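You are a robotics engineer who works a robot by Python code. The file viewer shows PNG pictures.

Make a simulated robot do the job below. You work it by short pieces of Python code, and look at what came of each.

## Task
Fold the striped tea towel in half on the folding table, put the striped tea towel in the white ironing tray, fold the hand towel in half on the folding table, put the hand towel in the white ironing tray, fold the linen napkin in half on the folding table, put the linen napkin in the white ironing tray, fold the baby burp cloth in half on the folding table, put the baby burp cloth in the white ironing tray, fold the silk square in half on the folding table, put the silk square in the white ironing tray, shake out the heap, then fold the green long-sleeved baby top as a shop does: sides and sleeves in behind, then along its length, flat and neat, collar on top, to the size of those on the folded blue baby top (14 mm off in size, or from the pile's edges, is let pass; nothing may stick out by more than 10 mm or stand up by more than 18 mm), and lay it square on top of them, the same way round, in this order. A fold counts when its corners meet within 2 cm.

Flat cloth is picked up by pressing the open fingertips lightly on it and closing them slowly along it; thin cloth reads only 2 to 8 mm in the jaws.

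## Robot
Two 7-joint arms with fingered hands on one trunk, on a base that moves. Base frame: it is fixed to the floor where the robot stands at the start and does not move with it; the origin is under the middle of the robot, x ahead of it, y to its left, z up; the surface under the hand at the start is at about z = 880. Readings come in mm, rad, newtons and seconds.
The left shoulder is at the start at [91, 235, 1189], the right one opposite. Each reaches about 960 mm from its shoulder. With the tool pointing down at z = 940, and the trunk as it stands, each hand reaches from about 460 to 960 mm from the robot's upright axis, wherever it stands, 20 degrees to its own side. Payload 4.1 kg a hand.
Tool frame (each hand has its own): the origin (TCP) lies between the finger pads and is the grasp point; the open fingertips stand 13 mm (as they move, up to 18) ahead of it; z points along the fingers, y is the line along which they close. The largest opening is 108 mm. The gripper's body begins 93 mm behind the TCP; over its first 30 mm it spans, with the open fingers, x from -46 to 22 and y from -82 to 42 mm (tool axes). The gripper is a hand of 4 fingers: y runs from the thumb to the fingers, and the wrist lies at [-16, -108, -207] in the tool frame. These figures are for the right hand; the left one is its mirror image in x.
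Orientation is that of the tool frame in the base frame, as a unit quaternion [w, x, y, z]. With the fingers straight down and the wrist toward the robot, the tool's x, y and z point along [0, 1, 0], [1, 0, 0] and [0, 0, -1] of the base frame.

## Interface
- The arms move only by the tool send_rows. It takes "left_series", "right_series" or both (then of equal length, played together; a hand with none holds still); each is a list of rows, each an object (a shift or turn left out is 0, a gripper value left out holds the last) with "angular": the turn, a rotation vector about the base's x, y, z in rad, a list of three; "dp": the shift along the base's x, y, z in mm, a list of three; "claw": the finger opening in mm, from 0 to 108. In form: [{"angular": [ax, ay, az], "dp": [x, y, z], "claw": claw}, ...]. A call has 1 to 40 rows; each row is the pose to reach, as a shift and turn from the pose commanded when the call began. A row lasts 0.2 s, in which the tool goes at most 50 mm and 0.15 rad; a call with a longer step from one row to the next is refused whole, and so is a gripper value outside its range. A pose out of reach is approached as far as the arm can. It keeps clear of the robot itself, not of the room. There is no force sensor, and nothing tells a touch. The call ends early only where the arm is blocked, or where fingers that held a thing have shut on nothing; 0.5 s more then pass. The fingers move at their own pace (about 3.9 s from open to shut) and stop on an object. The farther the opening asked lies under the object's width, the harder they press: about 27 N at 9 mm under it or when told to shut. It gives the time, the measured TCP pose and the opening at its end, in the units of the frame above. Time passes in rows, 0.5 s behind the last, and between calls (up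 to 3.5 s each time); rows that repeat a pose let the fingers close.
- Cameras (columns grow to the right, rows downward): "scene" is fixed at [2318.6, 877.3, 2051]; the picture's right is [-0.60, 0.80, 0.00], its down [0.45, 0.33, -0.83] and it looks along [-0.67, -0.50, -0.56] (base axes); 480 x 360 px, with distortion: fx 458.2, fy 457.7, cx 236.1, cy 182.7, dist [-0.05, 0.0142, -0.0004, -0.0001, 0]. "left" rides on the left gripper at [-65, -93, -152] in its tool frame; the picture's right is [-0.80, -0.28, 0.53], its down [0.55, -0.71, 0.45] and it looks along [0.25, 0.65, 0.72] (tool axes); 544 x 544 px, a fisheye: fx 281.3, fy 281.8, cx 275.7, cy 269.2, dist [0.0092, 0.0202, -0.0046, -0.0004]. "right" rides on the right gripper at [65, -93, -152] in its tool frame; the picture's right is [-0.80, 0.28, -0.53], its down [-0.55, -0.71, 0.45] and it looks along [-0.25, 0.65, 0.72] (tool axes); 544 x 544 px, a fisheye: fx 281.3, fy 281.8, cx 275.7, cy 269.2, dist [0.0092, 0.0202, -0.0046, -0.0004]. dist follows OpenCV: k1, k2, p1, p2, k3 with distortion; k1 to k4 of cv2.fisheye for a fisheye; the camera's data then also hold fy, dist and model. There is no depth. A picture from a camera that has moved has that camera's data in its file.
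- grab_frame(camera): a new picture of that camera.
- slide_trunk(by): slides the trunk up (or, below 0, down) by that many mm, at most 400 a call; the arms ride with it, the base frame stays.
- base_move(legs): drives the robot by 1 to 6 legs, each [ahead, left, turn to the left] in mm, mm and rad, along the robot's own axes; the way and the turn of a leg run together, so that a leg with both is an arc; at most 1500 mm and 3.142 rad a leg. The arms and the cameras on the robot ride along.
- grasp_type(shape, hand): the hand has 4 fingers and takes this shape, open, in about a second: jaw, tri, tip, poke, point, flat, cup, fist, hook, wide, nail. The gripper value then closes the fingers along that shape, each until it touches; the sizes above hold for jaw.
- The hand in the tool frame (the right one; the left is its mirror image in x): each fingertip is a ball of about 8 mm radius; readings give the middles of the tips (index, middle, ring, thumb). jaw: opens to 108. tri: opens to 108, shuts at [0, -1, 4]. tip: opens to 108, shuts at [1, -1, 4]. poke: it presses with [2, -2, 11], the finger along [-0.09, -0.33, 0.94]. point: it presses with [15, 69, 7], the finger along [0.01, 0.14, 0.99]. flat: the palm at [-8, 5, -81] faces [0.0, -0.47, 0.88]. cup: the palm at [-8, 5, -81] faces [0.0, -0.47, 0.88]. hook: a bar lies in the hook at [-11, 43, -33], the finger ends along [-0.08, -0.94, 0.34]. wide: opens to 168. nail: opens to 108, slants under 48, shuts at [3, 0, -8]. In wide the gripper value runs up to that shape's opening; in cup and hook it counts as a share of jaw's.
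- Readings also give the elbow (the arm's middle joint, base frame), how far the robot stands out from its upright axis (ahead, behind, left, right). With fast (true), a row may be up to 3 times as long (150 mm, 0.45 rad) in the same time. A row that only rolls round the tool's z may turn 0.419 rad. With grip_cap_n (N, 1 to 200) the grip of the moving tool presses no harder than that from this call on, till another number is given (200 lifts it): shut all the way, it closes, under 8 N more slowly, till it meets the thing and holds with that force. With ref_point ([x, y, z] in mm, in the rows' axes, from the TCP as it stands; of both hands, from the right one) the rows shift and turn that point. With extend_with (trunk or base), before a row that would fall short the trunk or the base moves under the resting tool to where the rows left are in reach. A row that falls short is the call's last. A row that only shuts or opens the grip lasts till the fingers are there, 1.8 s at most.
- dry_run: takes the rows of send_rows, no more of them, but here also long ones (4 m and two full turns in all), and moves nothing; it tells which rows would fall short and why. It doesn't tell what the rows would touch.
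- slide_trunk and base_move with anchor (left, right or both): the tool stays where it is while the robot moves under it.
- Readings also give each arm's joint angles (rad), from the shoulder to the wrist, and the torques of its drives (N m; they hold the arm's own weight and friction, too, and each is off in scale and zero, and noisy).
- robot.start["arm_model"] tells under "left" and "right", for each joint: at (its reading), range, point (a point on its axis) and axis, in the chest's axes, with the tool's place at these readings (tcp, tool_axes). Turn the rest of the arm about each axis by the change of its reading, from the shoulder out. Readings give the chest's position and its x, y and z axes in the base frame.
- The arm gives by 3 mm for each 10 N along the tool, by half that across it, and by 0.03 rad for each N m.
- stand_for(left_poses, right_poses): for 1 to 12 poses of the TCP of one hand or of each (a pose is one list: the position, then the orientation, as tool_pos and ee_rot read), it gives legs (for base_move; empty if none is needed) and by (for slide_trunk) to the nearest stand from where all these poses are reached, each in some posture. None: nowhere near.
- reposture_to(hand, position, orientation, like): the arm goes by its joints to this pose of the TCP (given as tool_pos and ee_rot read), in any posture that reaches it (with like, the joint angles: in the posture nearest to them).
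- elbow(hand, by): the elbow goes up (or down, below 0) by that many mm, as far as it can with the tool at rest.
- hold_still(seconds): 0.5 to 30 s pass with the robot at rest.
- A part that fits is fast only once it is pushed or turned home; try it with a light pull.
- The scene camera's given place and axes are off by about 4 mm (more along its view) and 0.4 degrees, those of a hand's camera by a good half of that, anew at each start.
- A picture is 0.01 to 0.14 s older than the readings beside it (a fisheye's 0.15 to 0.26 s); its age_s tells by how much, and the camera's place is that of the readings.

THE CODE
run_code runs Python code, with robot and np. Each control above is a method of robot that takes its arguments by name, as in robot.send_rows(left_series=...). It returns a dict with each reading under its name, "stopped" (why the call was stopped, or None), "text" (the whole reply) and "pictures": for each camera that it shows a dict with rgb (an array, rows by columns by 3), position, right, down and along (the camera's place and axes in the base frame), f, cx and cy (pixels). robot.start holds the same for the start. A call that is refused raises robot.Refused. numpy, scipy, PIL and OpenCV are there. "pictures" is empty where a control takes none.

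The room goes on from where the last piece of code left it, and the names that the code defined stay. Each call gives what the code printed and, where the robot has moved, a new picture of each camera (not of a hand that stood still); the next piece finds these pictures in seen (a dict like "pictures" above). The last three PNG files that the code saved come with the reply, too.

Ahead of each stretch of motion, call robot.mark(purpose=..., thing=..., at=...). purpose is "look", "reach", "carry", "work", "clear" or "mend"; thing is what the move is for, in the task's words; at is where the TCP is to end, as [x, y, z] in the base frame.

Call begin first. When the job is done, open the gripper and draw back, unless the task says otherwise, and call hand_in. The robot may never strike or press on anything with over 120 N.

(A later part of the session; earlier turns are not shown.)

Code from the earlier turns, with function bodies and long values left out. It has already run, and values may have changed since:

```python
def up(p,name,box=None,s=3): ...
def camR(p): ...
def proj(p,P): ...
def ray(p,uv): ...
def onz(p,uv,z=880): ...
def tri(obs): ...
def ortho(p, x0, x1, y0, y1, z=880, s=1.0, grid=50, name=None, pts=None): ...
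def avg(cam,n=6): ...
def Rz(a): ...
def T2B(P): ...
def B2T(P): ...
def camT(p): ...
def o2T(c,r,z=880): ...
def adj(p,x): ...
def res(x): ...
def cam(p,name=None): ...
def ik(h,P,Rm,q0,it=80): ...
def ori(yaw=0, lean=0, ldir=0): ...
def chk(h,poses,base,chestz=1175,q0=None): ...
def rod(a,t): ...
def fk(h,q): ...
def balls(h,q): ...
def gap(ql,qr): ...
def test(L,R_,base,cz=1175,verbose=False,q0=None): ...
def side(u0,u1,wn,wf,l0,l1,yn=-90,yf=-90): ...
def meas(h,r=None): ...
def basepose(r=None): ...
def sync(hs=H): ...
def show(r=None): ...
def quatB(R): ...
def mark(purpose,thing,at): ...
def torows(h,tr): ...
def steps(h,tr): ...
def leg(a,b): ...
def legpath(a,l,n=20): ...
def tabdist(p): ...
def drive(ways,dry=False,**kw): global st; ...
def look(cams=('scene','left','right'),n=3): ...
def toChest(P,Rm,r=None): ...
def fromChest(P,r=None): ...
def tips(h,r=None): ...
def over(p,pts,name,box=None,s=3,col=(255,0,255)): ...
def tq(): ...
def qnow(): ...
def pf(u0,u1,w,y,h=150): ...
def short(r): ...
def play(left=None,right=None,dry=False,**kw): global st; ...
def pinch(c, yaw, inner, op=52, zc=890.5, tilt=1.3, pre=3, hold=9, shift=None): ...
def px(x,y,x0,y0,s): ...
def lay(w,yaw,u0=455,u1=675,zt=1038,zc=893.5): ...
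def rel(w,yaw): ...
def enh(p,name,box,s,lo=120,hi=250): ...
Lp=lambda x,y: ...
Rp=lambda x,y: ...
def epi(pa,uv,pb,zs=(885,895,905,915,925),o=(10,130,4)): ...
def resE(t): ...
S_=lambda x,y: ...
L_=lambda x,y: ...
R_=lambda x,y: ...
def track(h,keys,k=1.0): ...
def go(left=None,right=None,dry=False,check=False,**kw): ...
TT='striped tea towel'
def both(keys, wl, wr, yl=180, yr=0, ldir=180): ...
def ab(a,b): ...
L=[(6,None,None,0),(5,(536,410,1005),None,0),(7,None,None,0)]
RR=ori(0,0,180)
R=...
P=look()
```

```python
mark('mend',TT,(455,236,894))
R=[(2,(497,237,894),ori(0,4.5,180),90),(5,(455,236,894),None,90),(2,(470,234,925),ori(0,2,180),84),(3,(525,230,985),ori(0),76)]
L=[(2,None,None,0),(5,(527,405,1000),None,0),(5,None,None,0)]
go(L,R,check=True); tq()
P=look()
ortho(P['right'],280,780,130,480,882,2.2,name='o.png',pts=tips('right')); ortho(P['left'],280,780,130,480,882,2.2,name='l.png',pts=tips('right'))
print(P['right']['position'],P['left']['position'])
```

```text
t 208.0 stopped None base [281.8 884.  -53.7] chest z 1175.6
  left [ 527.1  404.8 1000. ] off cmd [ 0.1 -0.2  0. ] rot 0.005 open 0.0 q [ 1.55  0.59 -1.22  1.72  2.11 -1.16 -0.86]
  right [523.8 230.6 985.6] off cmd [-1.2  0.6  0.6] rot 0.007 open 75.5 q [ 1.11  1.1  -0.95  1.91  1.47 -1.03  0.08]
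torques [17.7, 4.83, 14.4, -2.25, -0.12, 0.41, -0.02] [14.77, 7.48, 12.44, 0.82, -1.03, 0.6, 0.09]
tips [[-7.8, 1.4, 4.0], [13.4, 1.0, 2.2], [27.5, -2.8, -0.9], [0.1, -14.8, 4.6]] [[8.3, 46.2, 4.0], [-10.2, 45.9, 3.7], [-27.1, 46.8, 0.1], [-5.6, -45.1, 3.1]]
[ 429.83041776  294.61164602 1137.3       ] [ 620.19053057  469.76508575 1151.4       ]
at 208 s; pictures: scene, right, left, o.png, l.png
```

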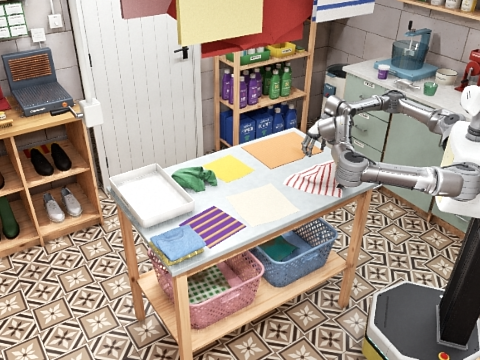

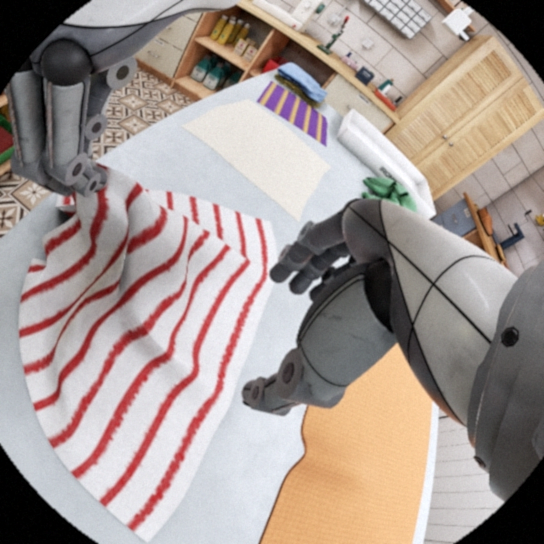

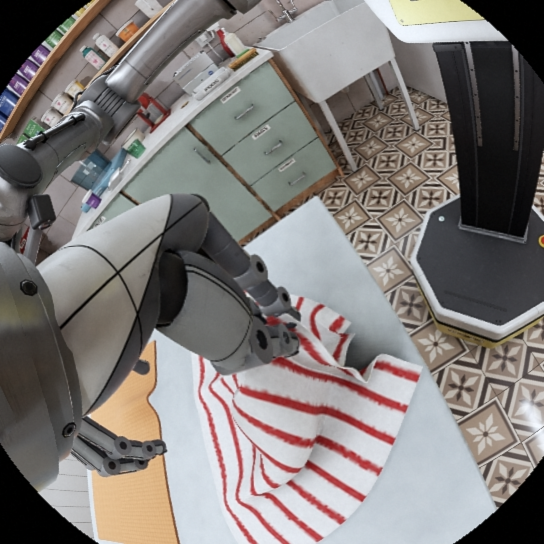

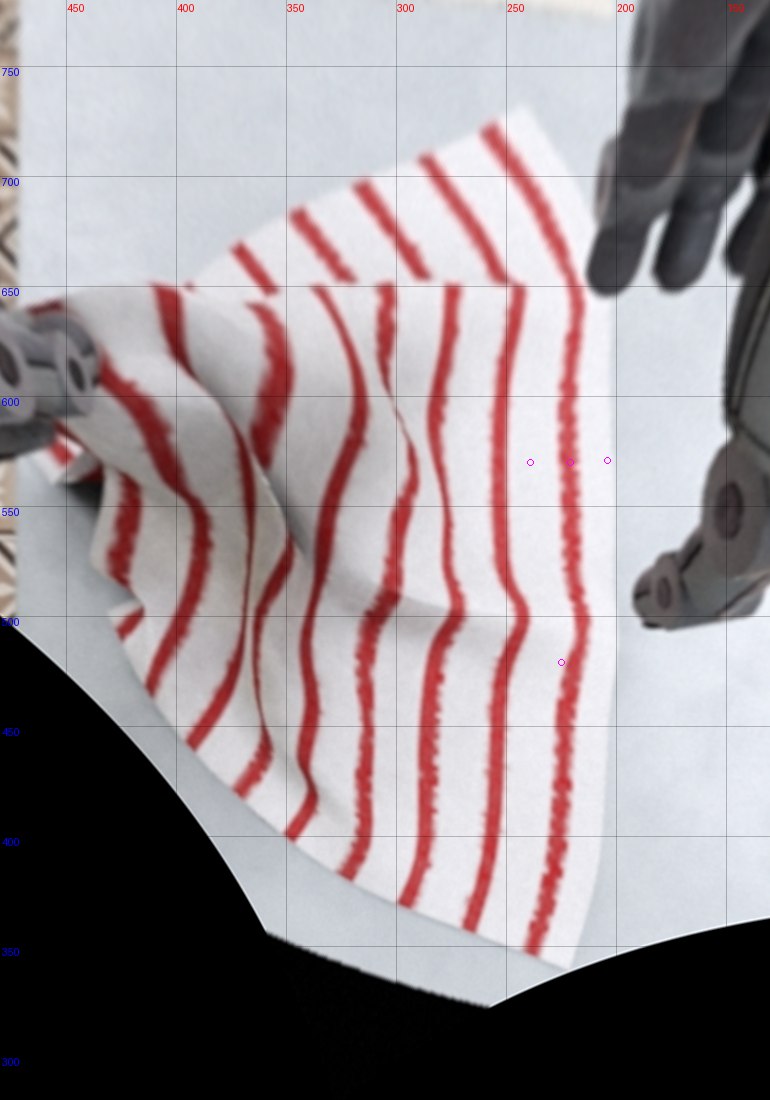

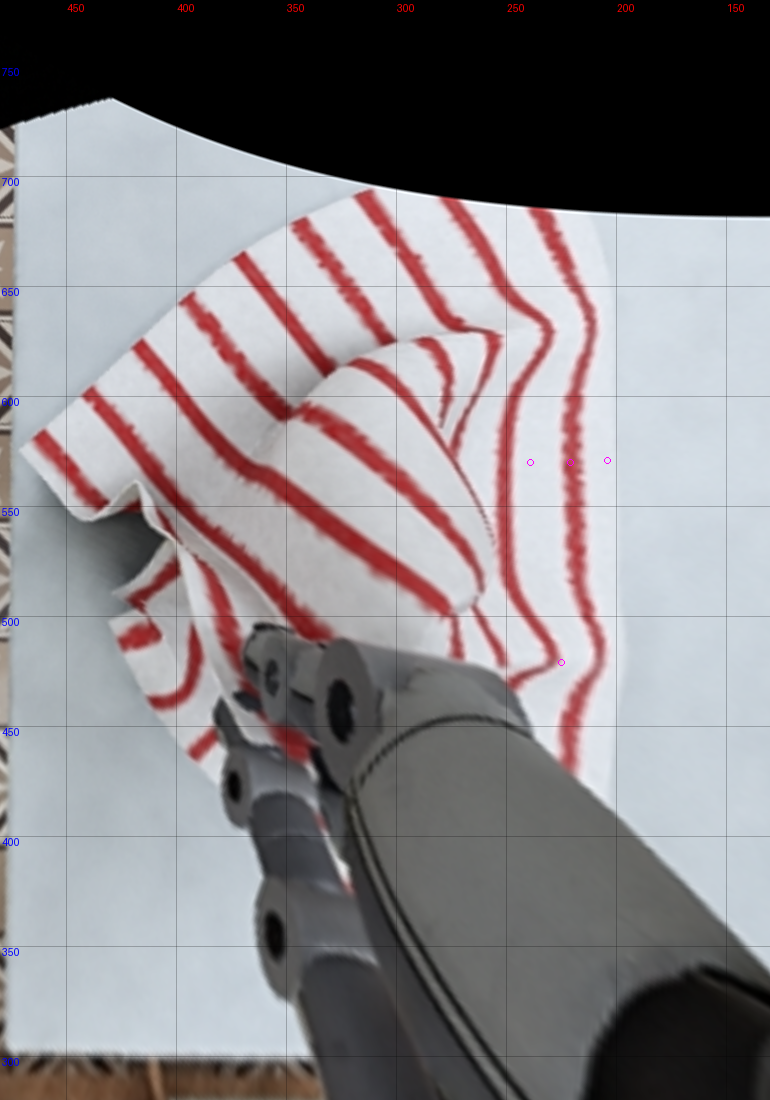

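```python
mark('mend',TT,(539,230,890))
RR=ori(0,0.5,180)
R=[(3,(539,230,915),RR,88),(2,(539,230,897),None,88),(2,(539,230,890),None,88),(1,None,None,88)]
go(None,R); print(tips('right').round(1))
R=[(1,None,None,0),(16,None,None,0)]
go(None,R); tq()
P=look()
ortho(P['right'],330,780,130,480,882,2,name='o.png',pts=tips('right')); ortho(P['left'],330,780,130,480,882,2,name='l.png',pts=tips('right')); enh(P['right'],'r.png',(150,200,400,420),4,20,240)
```

```text
t 210.1 stopped None base [281.8 884.  -53.7] chest z 1176.0
  left [ 527.   405.1 1000. ] off cmd [-0.   0.1  0. ] rot 0.005 open 0.0 q [ 1.55  0.59 -1.22  1.72  2.11 -1.16 -0.86]
  right [538.4 229.5 893.4] off cmd [-0.6 -0.5  3.4] rot 0.010 open 87.8 q [ 1.    1.01 -1.03  1.84  1.32 -0.9   0.06]
[[589.6 238.4 890.2]
 [589.4 219.1 890.4]
 [590.  202.2 893.4]
 [486.7 223.4 889.5]]
t 217.8 stopped None base [281.8 883.9 -53.7] chest z 1175.9
  left [ 527.3  405.4 1000.2] off cmd [0.3 0.4 0.2] rot 0.005 open 0.0 q [ 1.55  0.59 -1.22  1.72  2.11 -1.16 -0.86]
  right [539.9 229.5 896.3] off cmd [ 0.9 -0.5  6.3] rot 0.007 open 0.0 q [ 1.01  1.01 -1.03  1.84  1.32 -0.9   0.06]
torques [17.61, 5.08, 14.58, -2.47, -0.13, 0.35, 0.0] [10.49, 7.34, 5.78, 0.13, -0.27, -0.62, -0.03]
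tips [[-7.8, 1.4, 4.0], [13.4, 1.0, 2.2], [27.5, -2.8, -0.9], [0.1, -14.8, 4.6]] [[9.5, 2.3, 3.8], [-6.4, 2.7, 6.2], [-27.5, -2.9, -1.8], [0.3, -14.7, 3.0]]
at 218 s; pictures: scene, right, o.png, l.png, r.png
```

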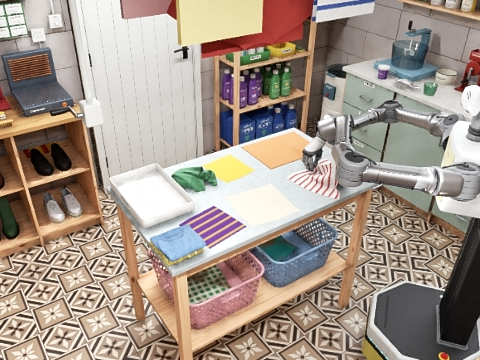

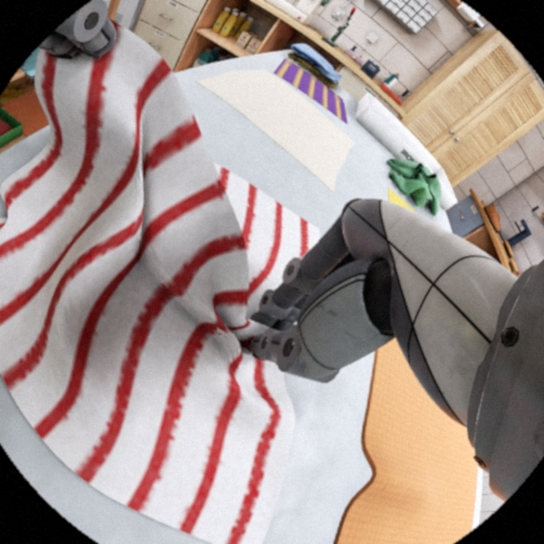

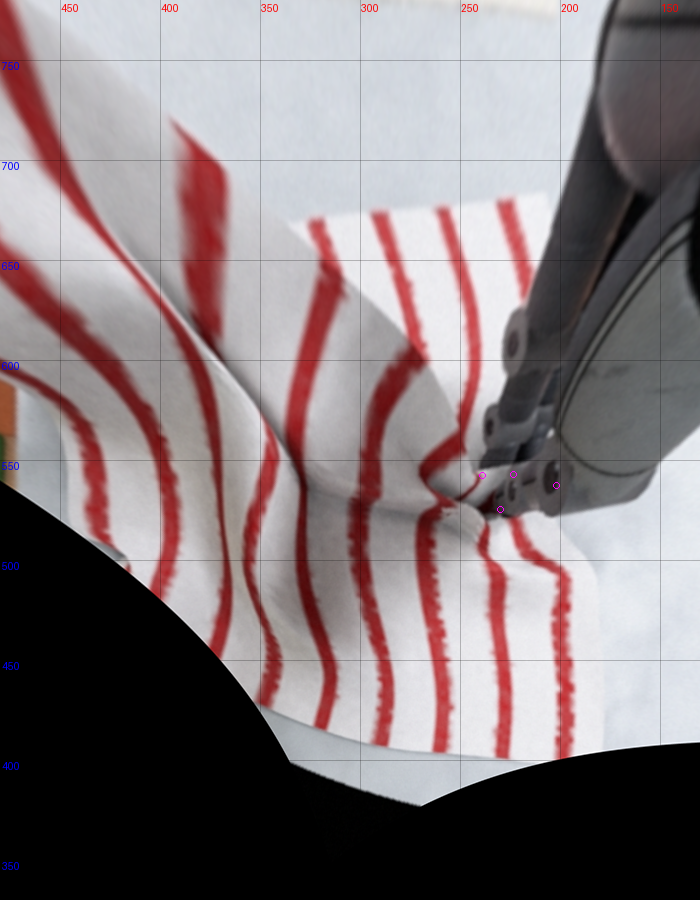

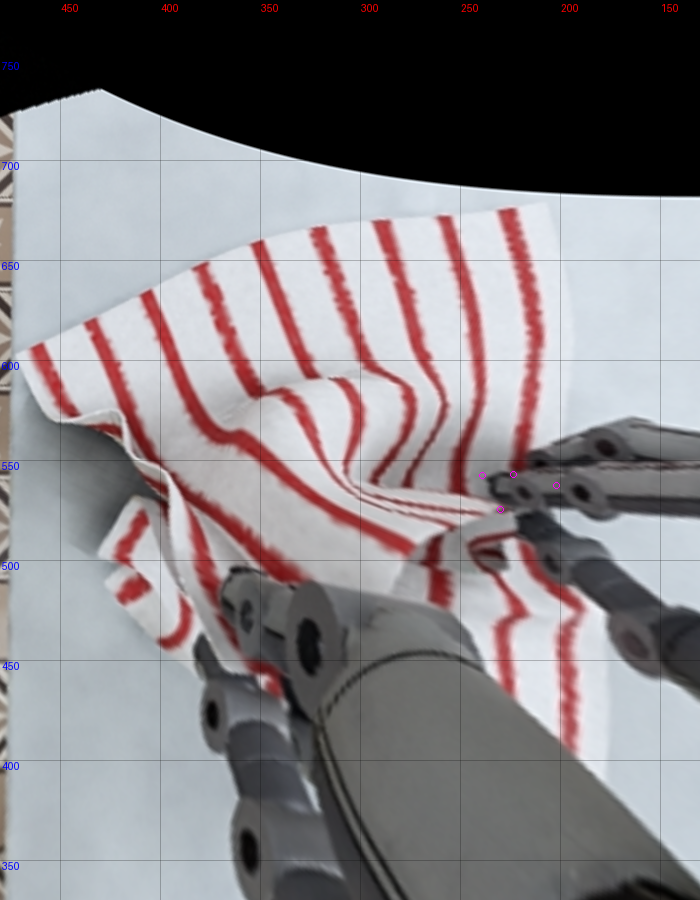

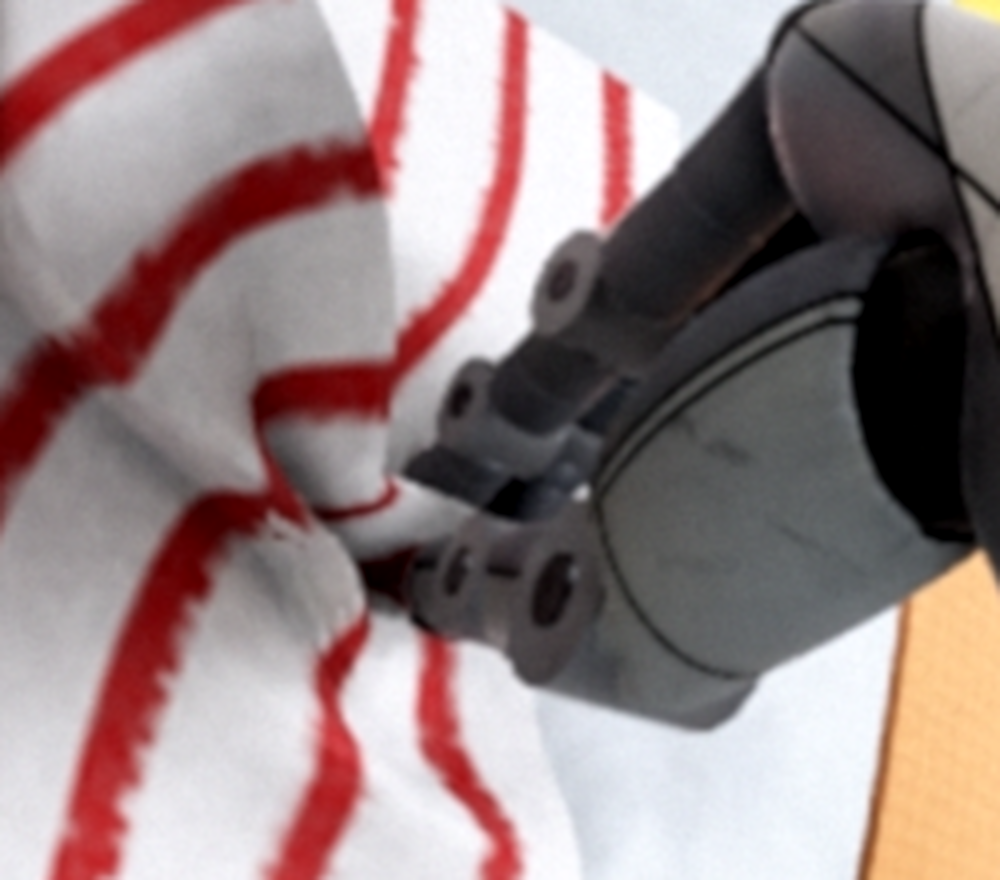

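```python
mark('work',TT,(530,205,1000))
R=[(2,(539,228,915),ori(0),0),(4,(532,205,995),None,0)]
L=[(2,None,None,0),(4,(527,412,1015),None,0)]
go(L,R); tq()
P=look()
enh(P['right'],'r.png',(0,100,400,500),2.7,20,240); enh(P['left'],'l.png',(60,250,450,544),2.7,20,250); up(P['scene'],'s.png',(260,110,380,220),8)
```

```text
t 219.5 stopped None base [281.8 884.  -53.7] chest z 1178.4
  left [ 527.1  411.8 1014.4] off cmd [ 0.1 -0.2 -0.6] rot 0.005 open 0.0 q [ 1.56  0.61 -1.22  1.74  2.13 -1.16 -0.84]
  right [530.7 205.4 995.3] off cmd [-1.3  0.4  0.3] rot 0.003 open 0.0 q [ 1.14  1.07 -0.95  1.8   1.52 -1.05  0.  ]
torques [17.35, 5.27, 14.54, -2.68, -0.07, 0.31, -0.02] [16.44, 8.05, 12.61, -0.39, -0.97, 0.46, -0.04]
tips [[-7.8, 1.4, 4.0], [13.4, 1.0, 2.2], [27.7, -3.6, -2.6], [0.1, -14.8, 4.6]] [[7.9, 0.8, 4.2], [-6.9, 5.7, 5.6], [-27.0, -4.8, -2.4], [-0.3, -13.3, 2.4]]
at 221 s; pictures: scene, right, left, r.png, l.png, s.png
```

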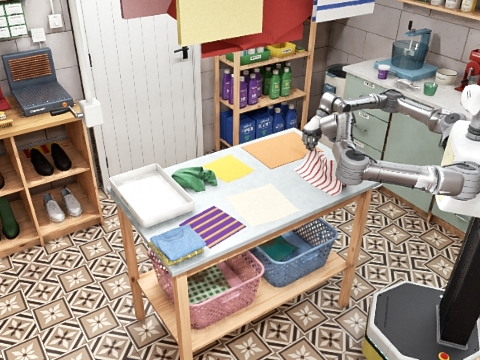

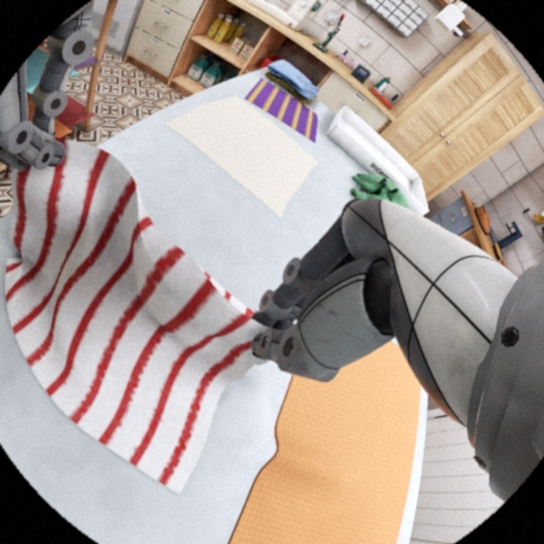

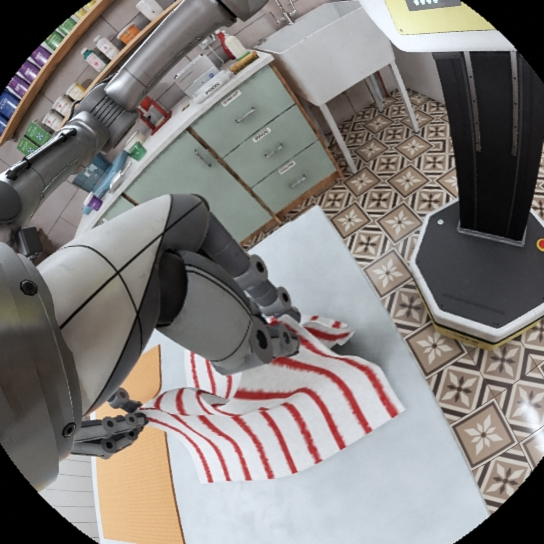

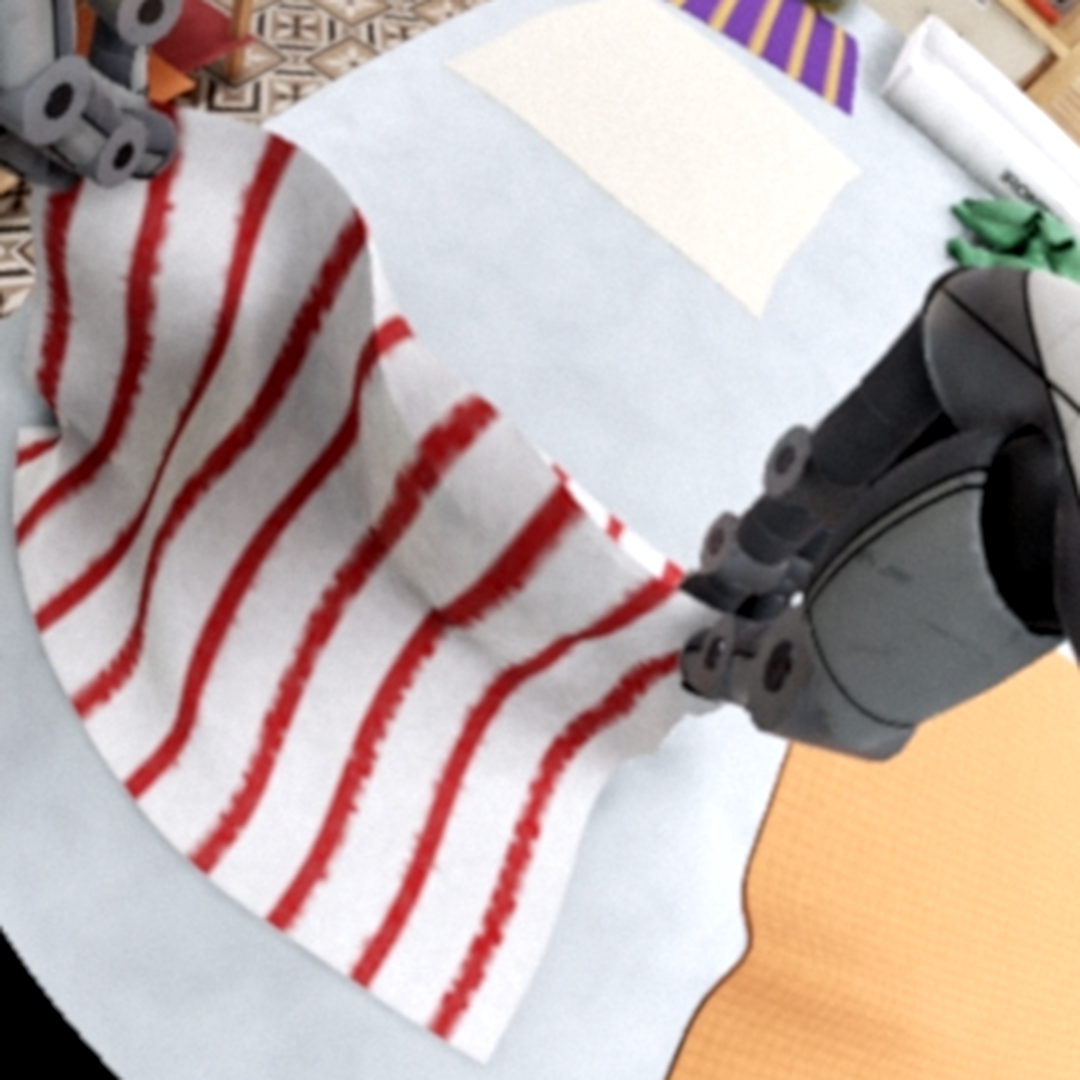

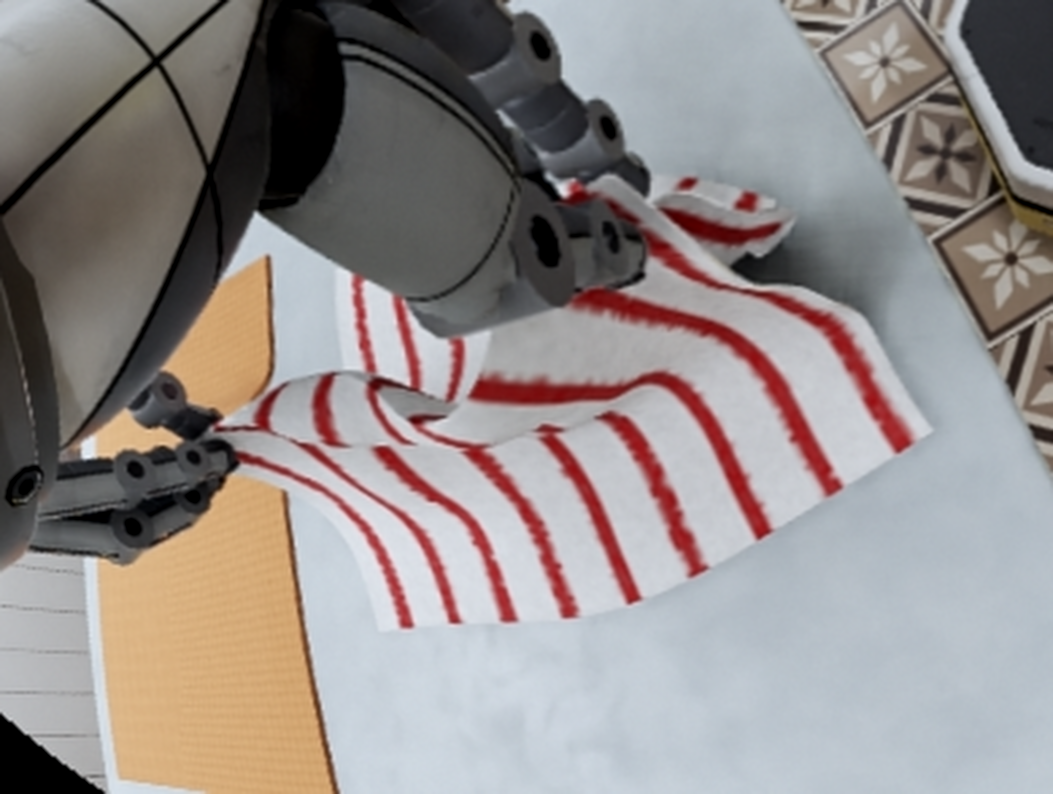

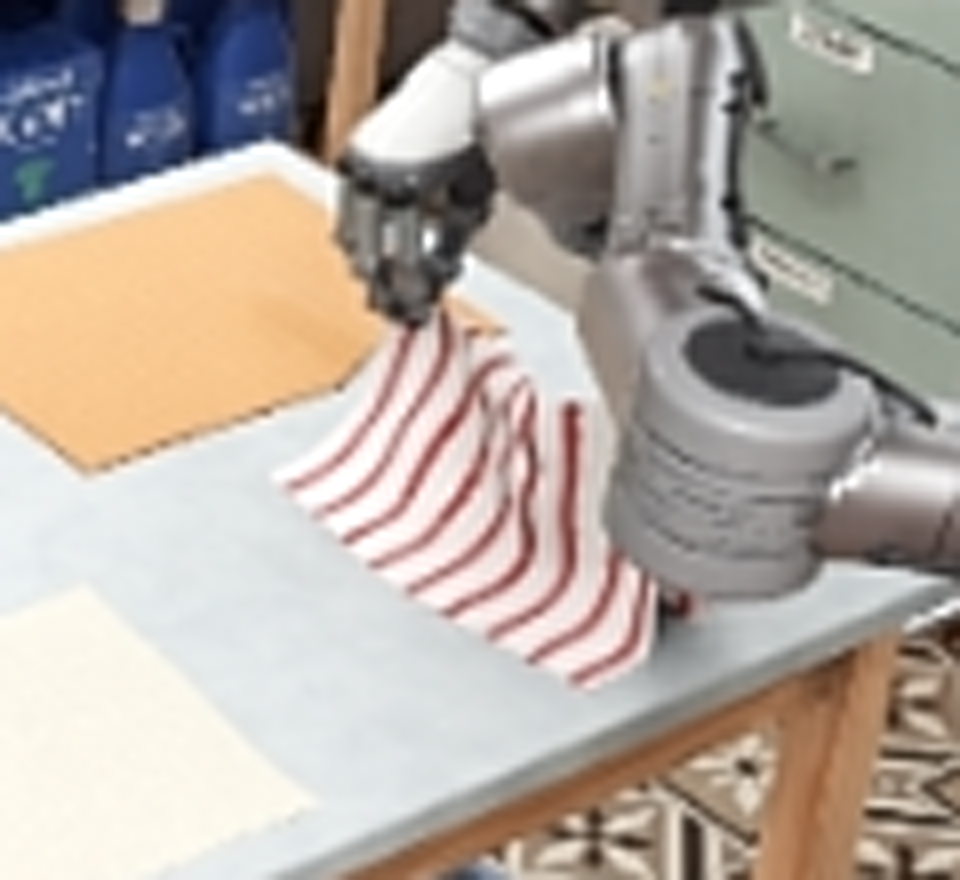

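```python
ortho(P['right'],330,720,130,500,882,2.4,name='o.png'); ortho(P['left'],330,720,130,500,882,2.4,name='l.png')
print('near R',onz(P['right'],(180,493),882).round(),'far R',onz(P['left'],(200,483),882).round(),'far L',onz(P['left'],(405,409),882).round(),'near L',onz(P['right'],(7,259),882).round())
print(tips('right').round(),tips('left').round())
```

```text
near R [398. 183. 882.] far R [600. 167. 882.] far L [601. 445. 882.] near L [494. 431. 882.]
[[532. 213. 991.]
 [536. 199. 990.]
 [526. 178. 998.]
 [517. 205. 993.]] [[ 526.  420. 1010.]
 [ 526.  398. 1012.]
 [ 531.  384. 1017.]
 [ 542.  412. 1010.]]
at 221 s; pictures: o.png, l.png
```

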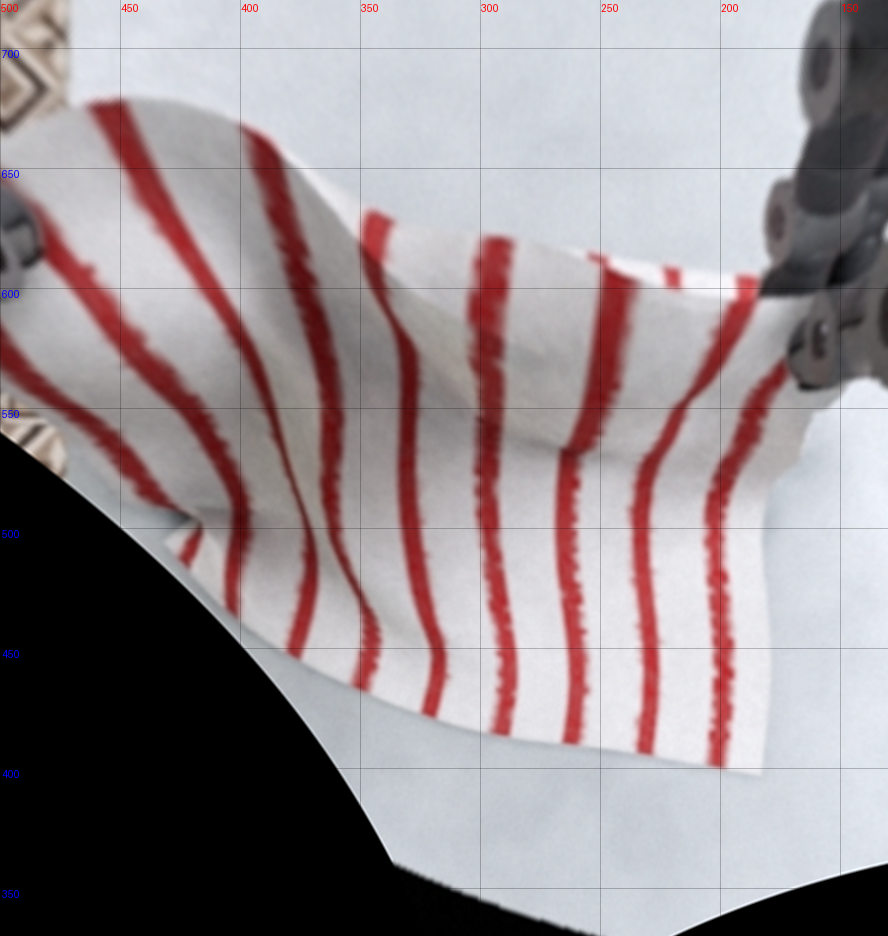

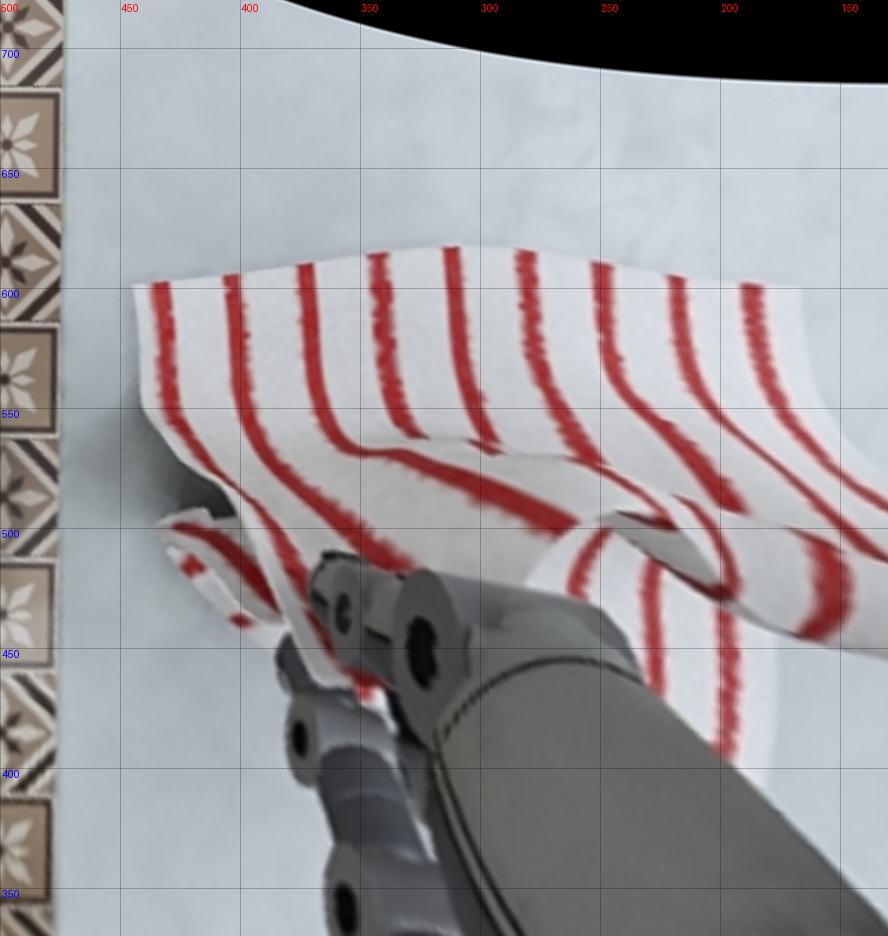

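```python
mark('mend',TT,(545,200,905))
R=[(4,(540,200,950),None,0),(4,(548,200,905),None,0)]
L=[(4,(530,414,990),None,0),(4,(532,414,965),None,0)]
go(L,R); tq()
P=look()
ortho(P['right'],280,780,130,480,882,2.2,name='o.png',pts=tips('right')); ortho(P['left'],280,780,130,480,882,2.2,name='l.png',pts=tips('right')); ortho(P['scene'],280,780,130,480,882,2,name='s.png')
```

```text
t 222.6 stopped None base [281.8 883.9 -53.7] chest z 1175.7
  left [531.8 413.6 964.3] off cmd [-0.2 -0.4 -0.7] rot 0.005 open 0.0 q [ 1.5   0.6  -1.26  1.75  2.07 -1.11 -0.88]
  right [547.  199.8 905. ] off cmd [-1.  -0.2  0. ] rot 0.003 open 0.0 q [ 1.06  0.98 -1.03  1.72  1.41 -0.93 -0.04]
torques [17.73, 5.13, 14.47, -1.39, -0.18, 0.39, 0.02] [16.2, 8.61, 12.36, 2.1, -1.07, 0.51, 0.01]
tips [[-7.8, 1.4, 4.0], [13.4, 1.0, 2.2], [27.7, -3.6, -2.6], [0.1, -14.8, 4.6]] [[7.9, 0.8, 4.2], [-5.6, 6.5, 7.0], [-27.0, -4.8, -2.4], [-0.3, -13.3, 2.4]]
at 223 s; pictures: scene, right, left, o.png, l.png, s.png
```

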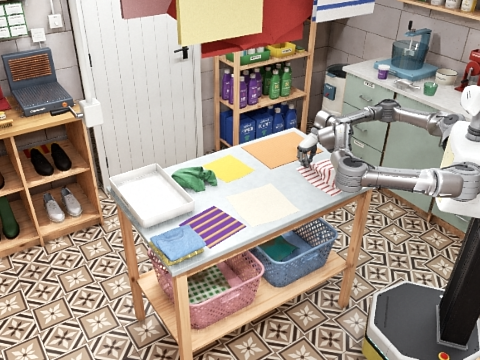

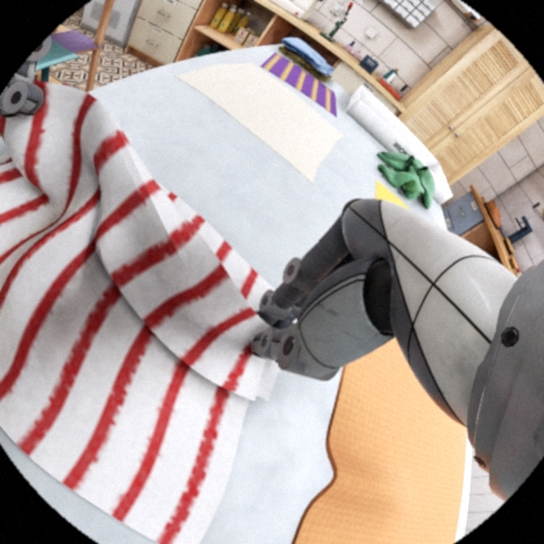

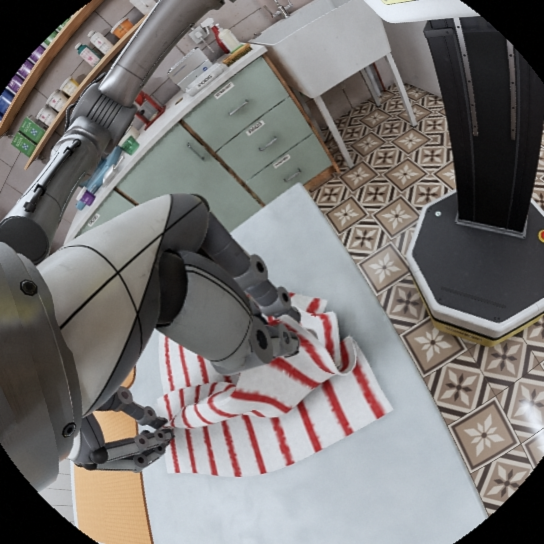

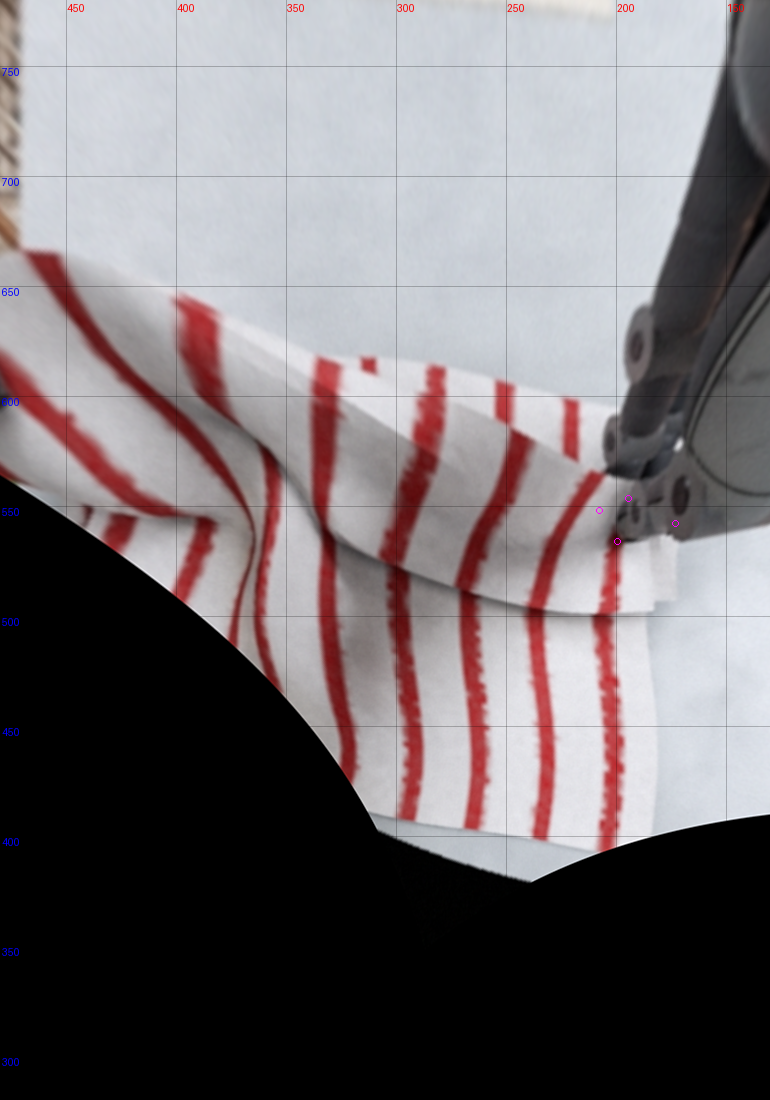

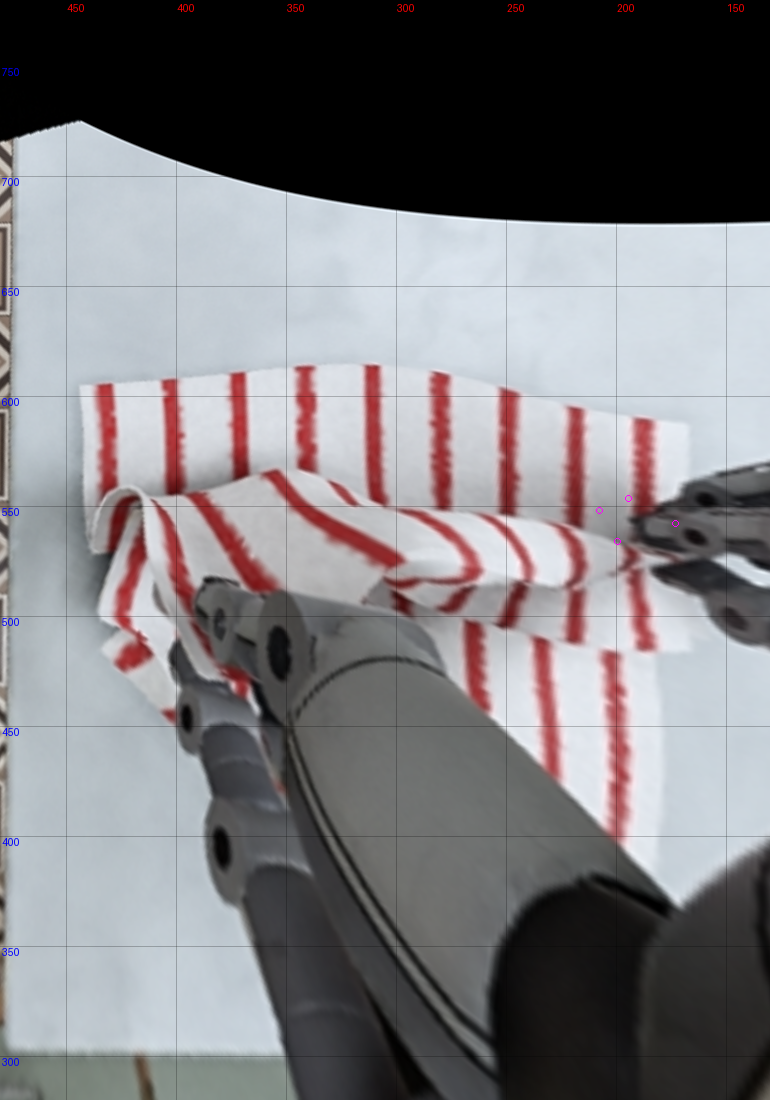

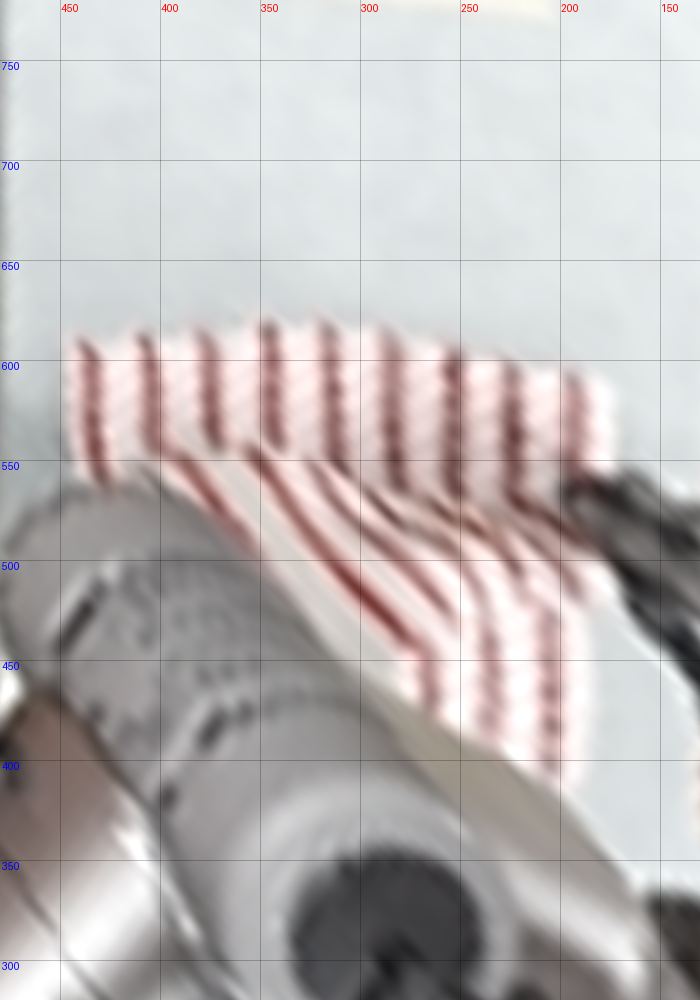

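```python
mark('mend',TT,(440,300,980))
R=[(1,(545,200,906),None,30),(4,(543,198,912),None,30),(3,(530,195,965),None,30),(4,(440,290,990),ori(0),14)]
L=[(2,(528,416,945),None,0),(1,None,None,30),(3,(528,416,950),None,30),(2,(535,420,1000),None,30),(4,(615,345,1000),ori(180),14)]
go(L,R,check=True); tq()
P=look()
ortho(P['right'],280,780,130,480,882,2.2,name='o.png',pts=tips('right')); ortho(P['left'],280,780,130,480,882,2.2,name='l.png',pts=tips('right')); ortho(P['scene'],280,780,130,480,882,2,name='s.png')
```

```text
t 225.8 stopped None base [281.8 884.  -53.7] chest z 1175.2
  left [615.4 345.4 999.9] off cmd [ 0.4  0.4 -0.1] rot 0.006 open 17.9 q [ 1.54  0.52 -1.18  1.31  2.16 -1.38 -1.14]
  right [438.9 290.4 989.8] off cmd [-1.1  0.4 -0.2] rot 0.007 open 16.4 q [ 1.    1.35 -0.91  2.24  1.45 -0.95  0.2 ]
torques [19.71, 5.6, 13.16, -1.23, 0.07, 0.19, 0.0] [13.35, 8.22, 11.98, -0.75, -1.08, 0.53, -0.04]
tips [[-7.8, 13.5, 2.5], [10.5, 15.0, 3.7], [27.3, 14.7, -0.3], [-1.1, -13.5, 1.6]] [[7.8, 12.5, 2.7], [-9.7, 15.6, 4.1], [-27.8, 15.3, 0.7], [2.0, -11.0, 2.0]]
at 226 s; pictures: scene, right, left, o.png, l.png, s.png
```

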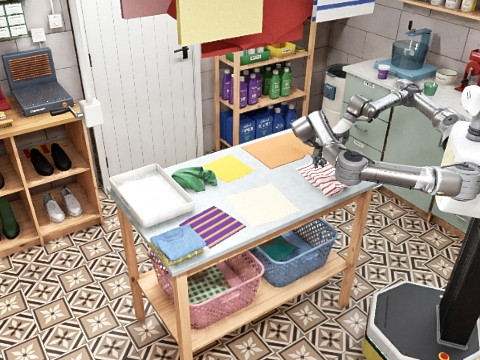

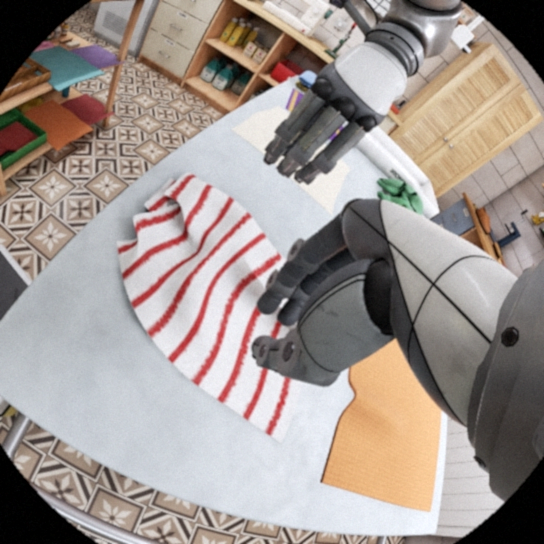

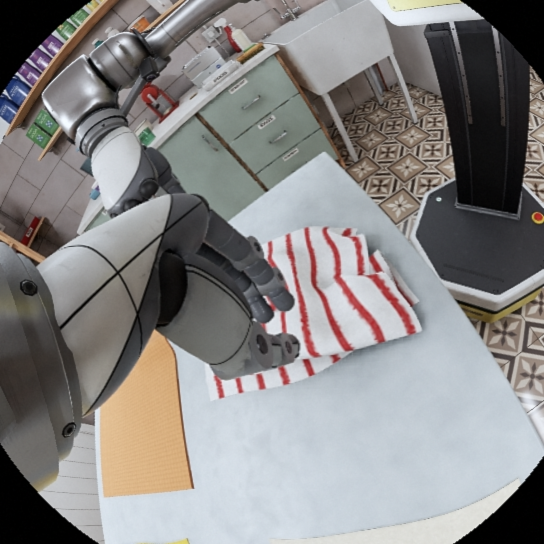

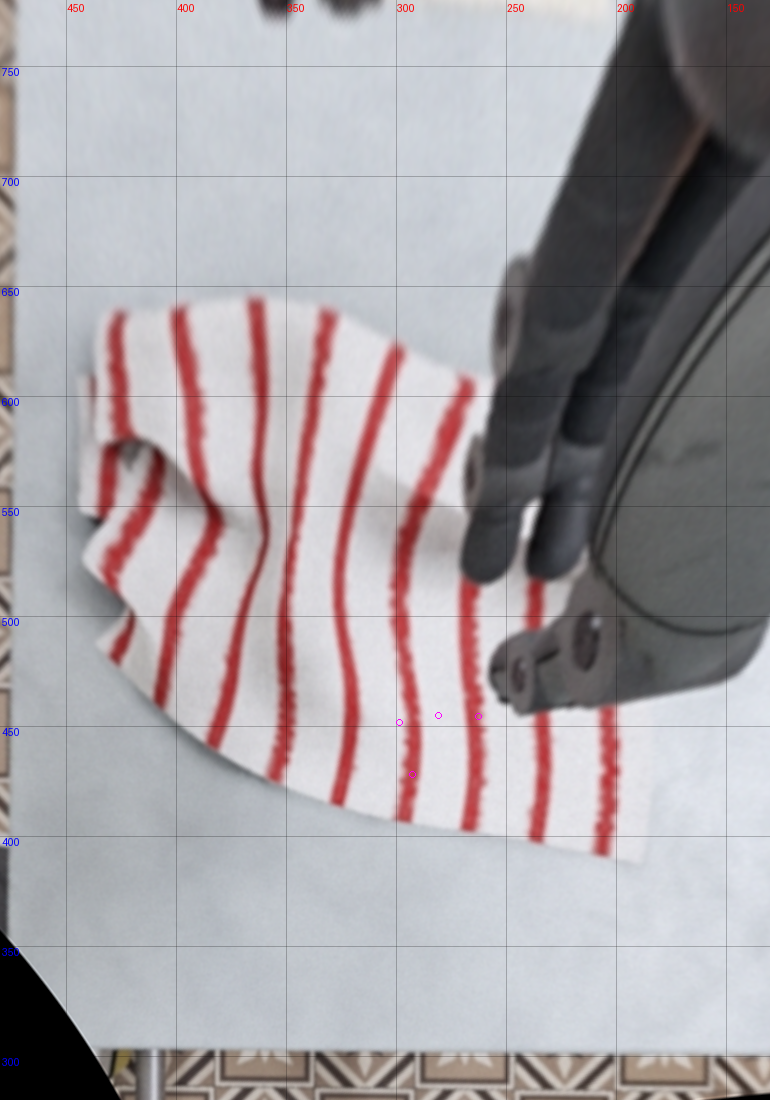

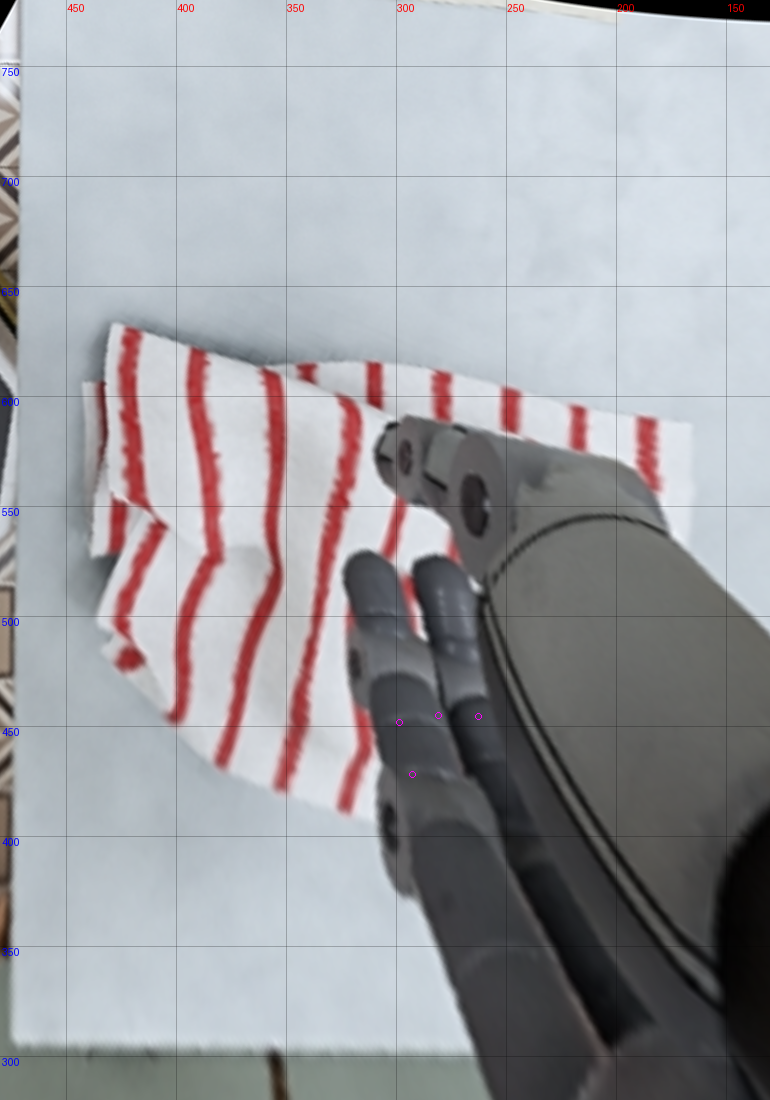

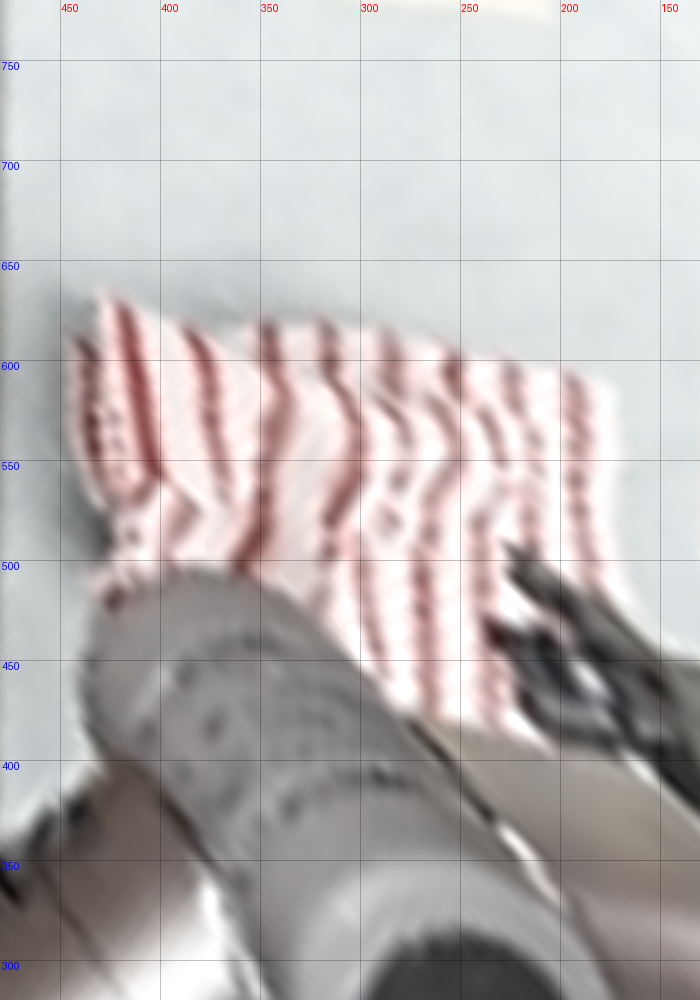

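```python
mark('mend',TT,(358,352,892))
R=[(3,(444,342,915),ori(0,1,180),14),(2,(444,342,891.5),None,14),(1,None,None,14),(6,(358,352,891.5),None,14)]
L=[(6,None,None,14),(6,(600,330,950),None,14)]
go(L,R,check=True); tq()
P=look()
ortho(P['right'],280,780,130,480,882,2.2,name='o.png',pts=tips('right')); ortho(P['left'],280,780,130,480,882,2.2,name='l.png',pts=tips('right')); ortho(P['scene'],280,780,130,480,882,2,name='s.png')
```

```text
t 228.7 stopped None base [281.8 883.9 -53.7] chest z 1175.6
  left [600.3 329.9 949.2] off cmd [ 0.3 -0.1 -0.8] rot 0.004 open 15.2 q [ 1.5   0.44 -1.22  1.24  2.12 -1.33 -1.18]
  right [358.1 352.2 894.4] off cmd [0.1 0.2 2.9] rot 0.006 open 15.3 q [ 0.63  1.5  -0.95  2.47  1.09 -0.7   0.31]
torques [19.62, 5.57, 12.66, -0.46, 0.0, 0.21, 0.02] [6.23, 10.97, 7.65, 1.79, -0.52, -0.04, 0.06]
tips [[-9.1, 14.6, 3.5], [10.5, 15.0, 3.7], [27.3, 14.7, -0.3], [0.0, -15.0, 2.6]] [[7.8, 14.7, 4.4], [-9.7, 15.6, 4.1], [-27.8, 15.3, 0.7], [-0.6, -15.9, 3.4]]
at 229 s; pictures: scene, right, left, o.png, l.png, s.png
```

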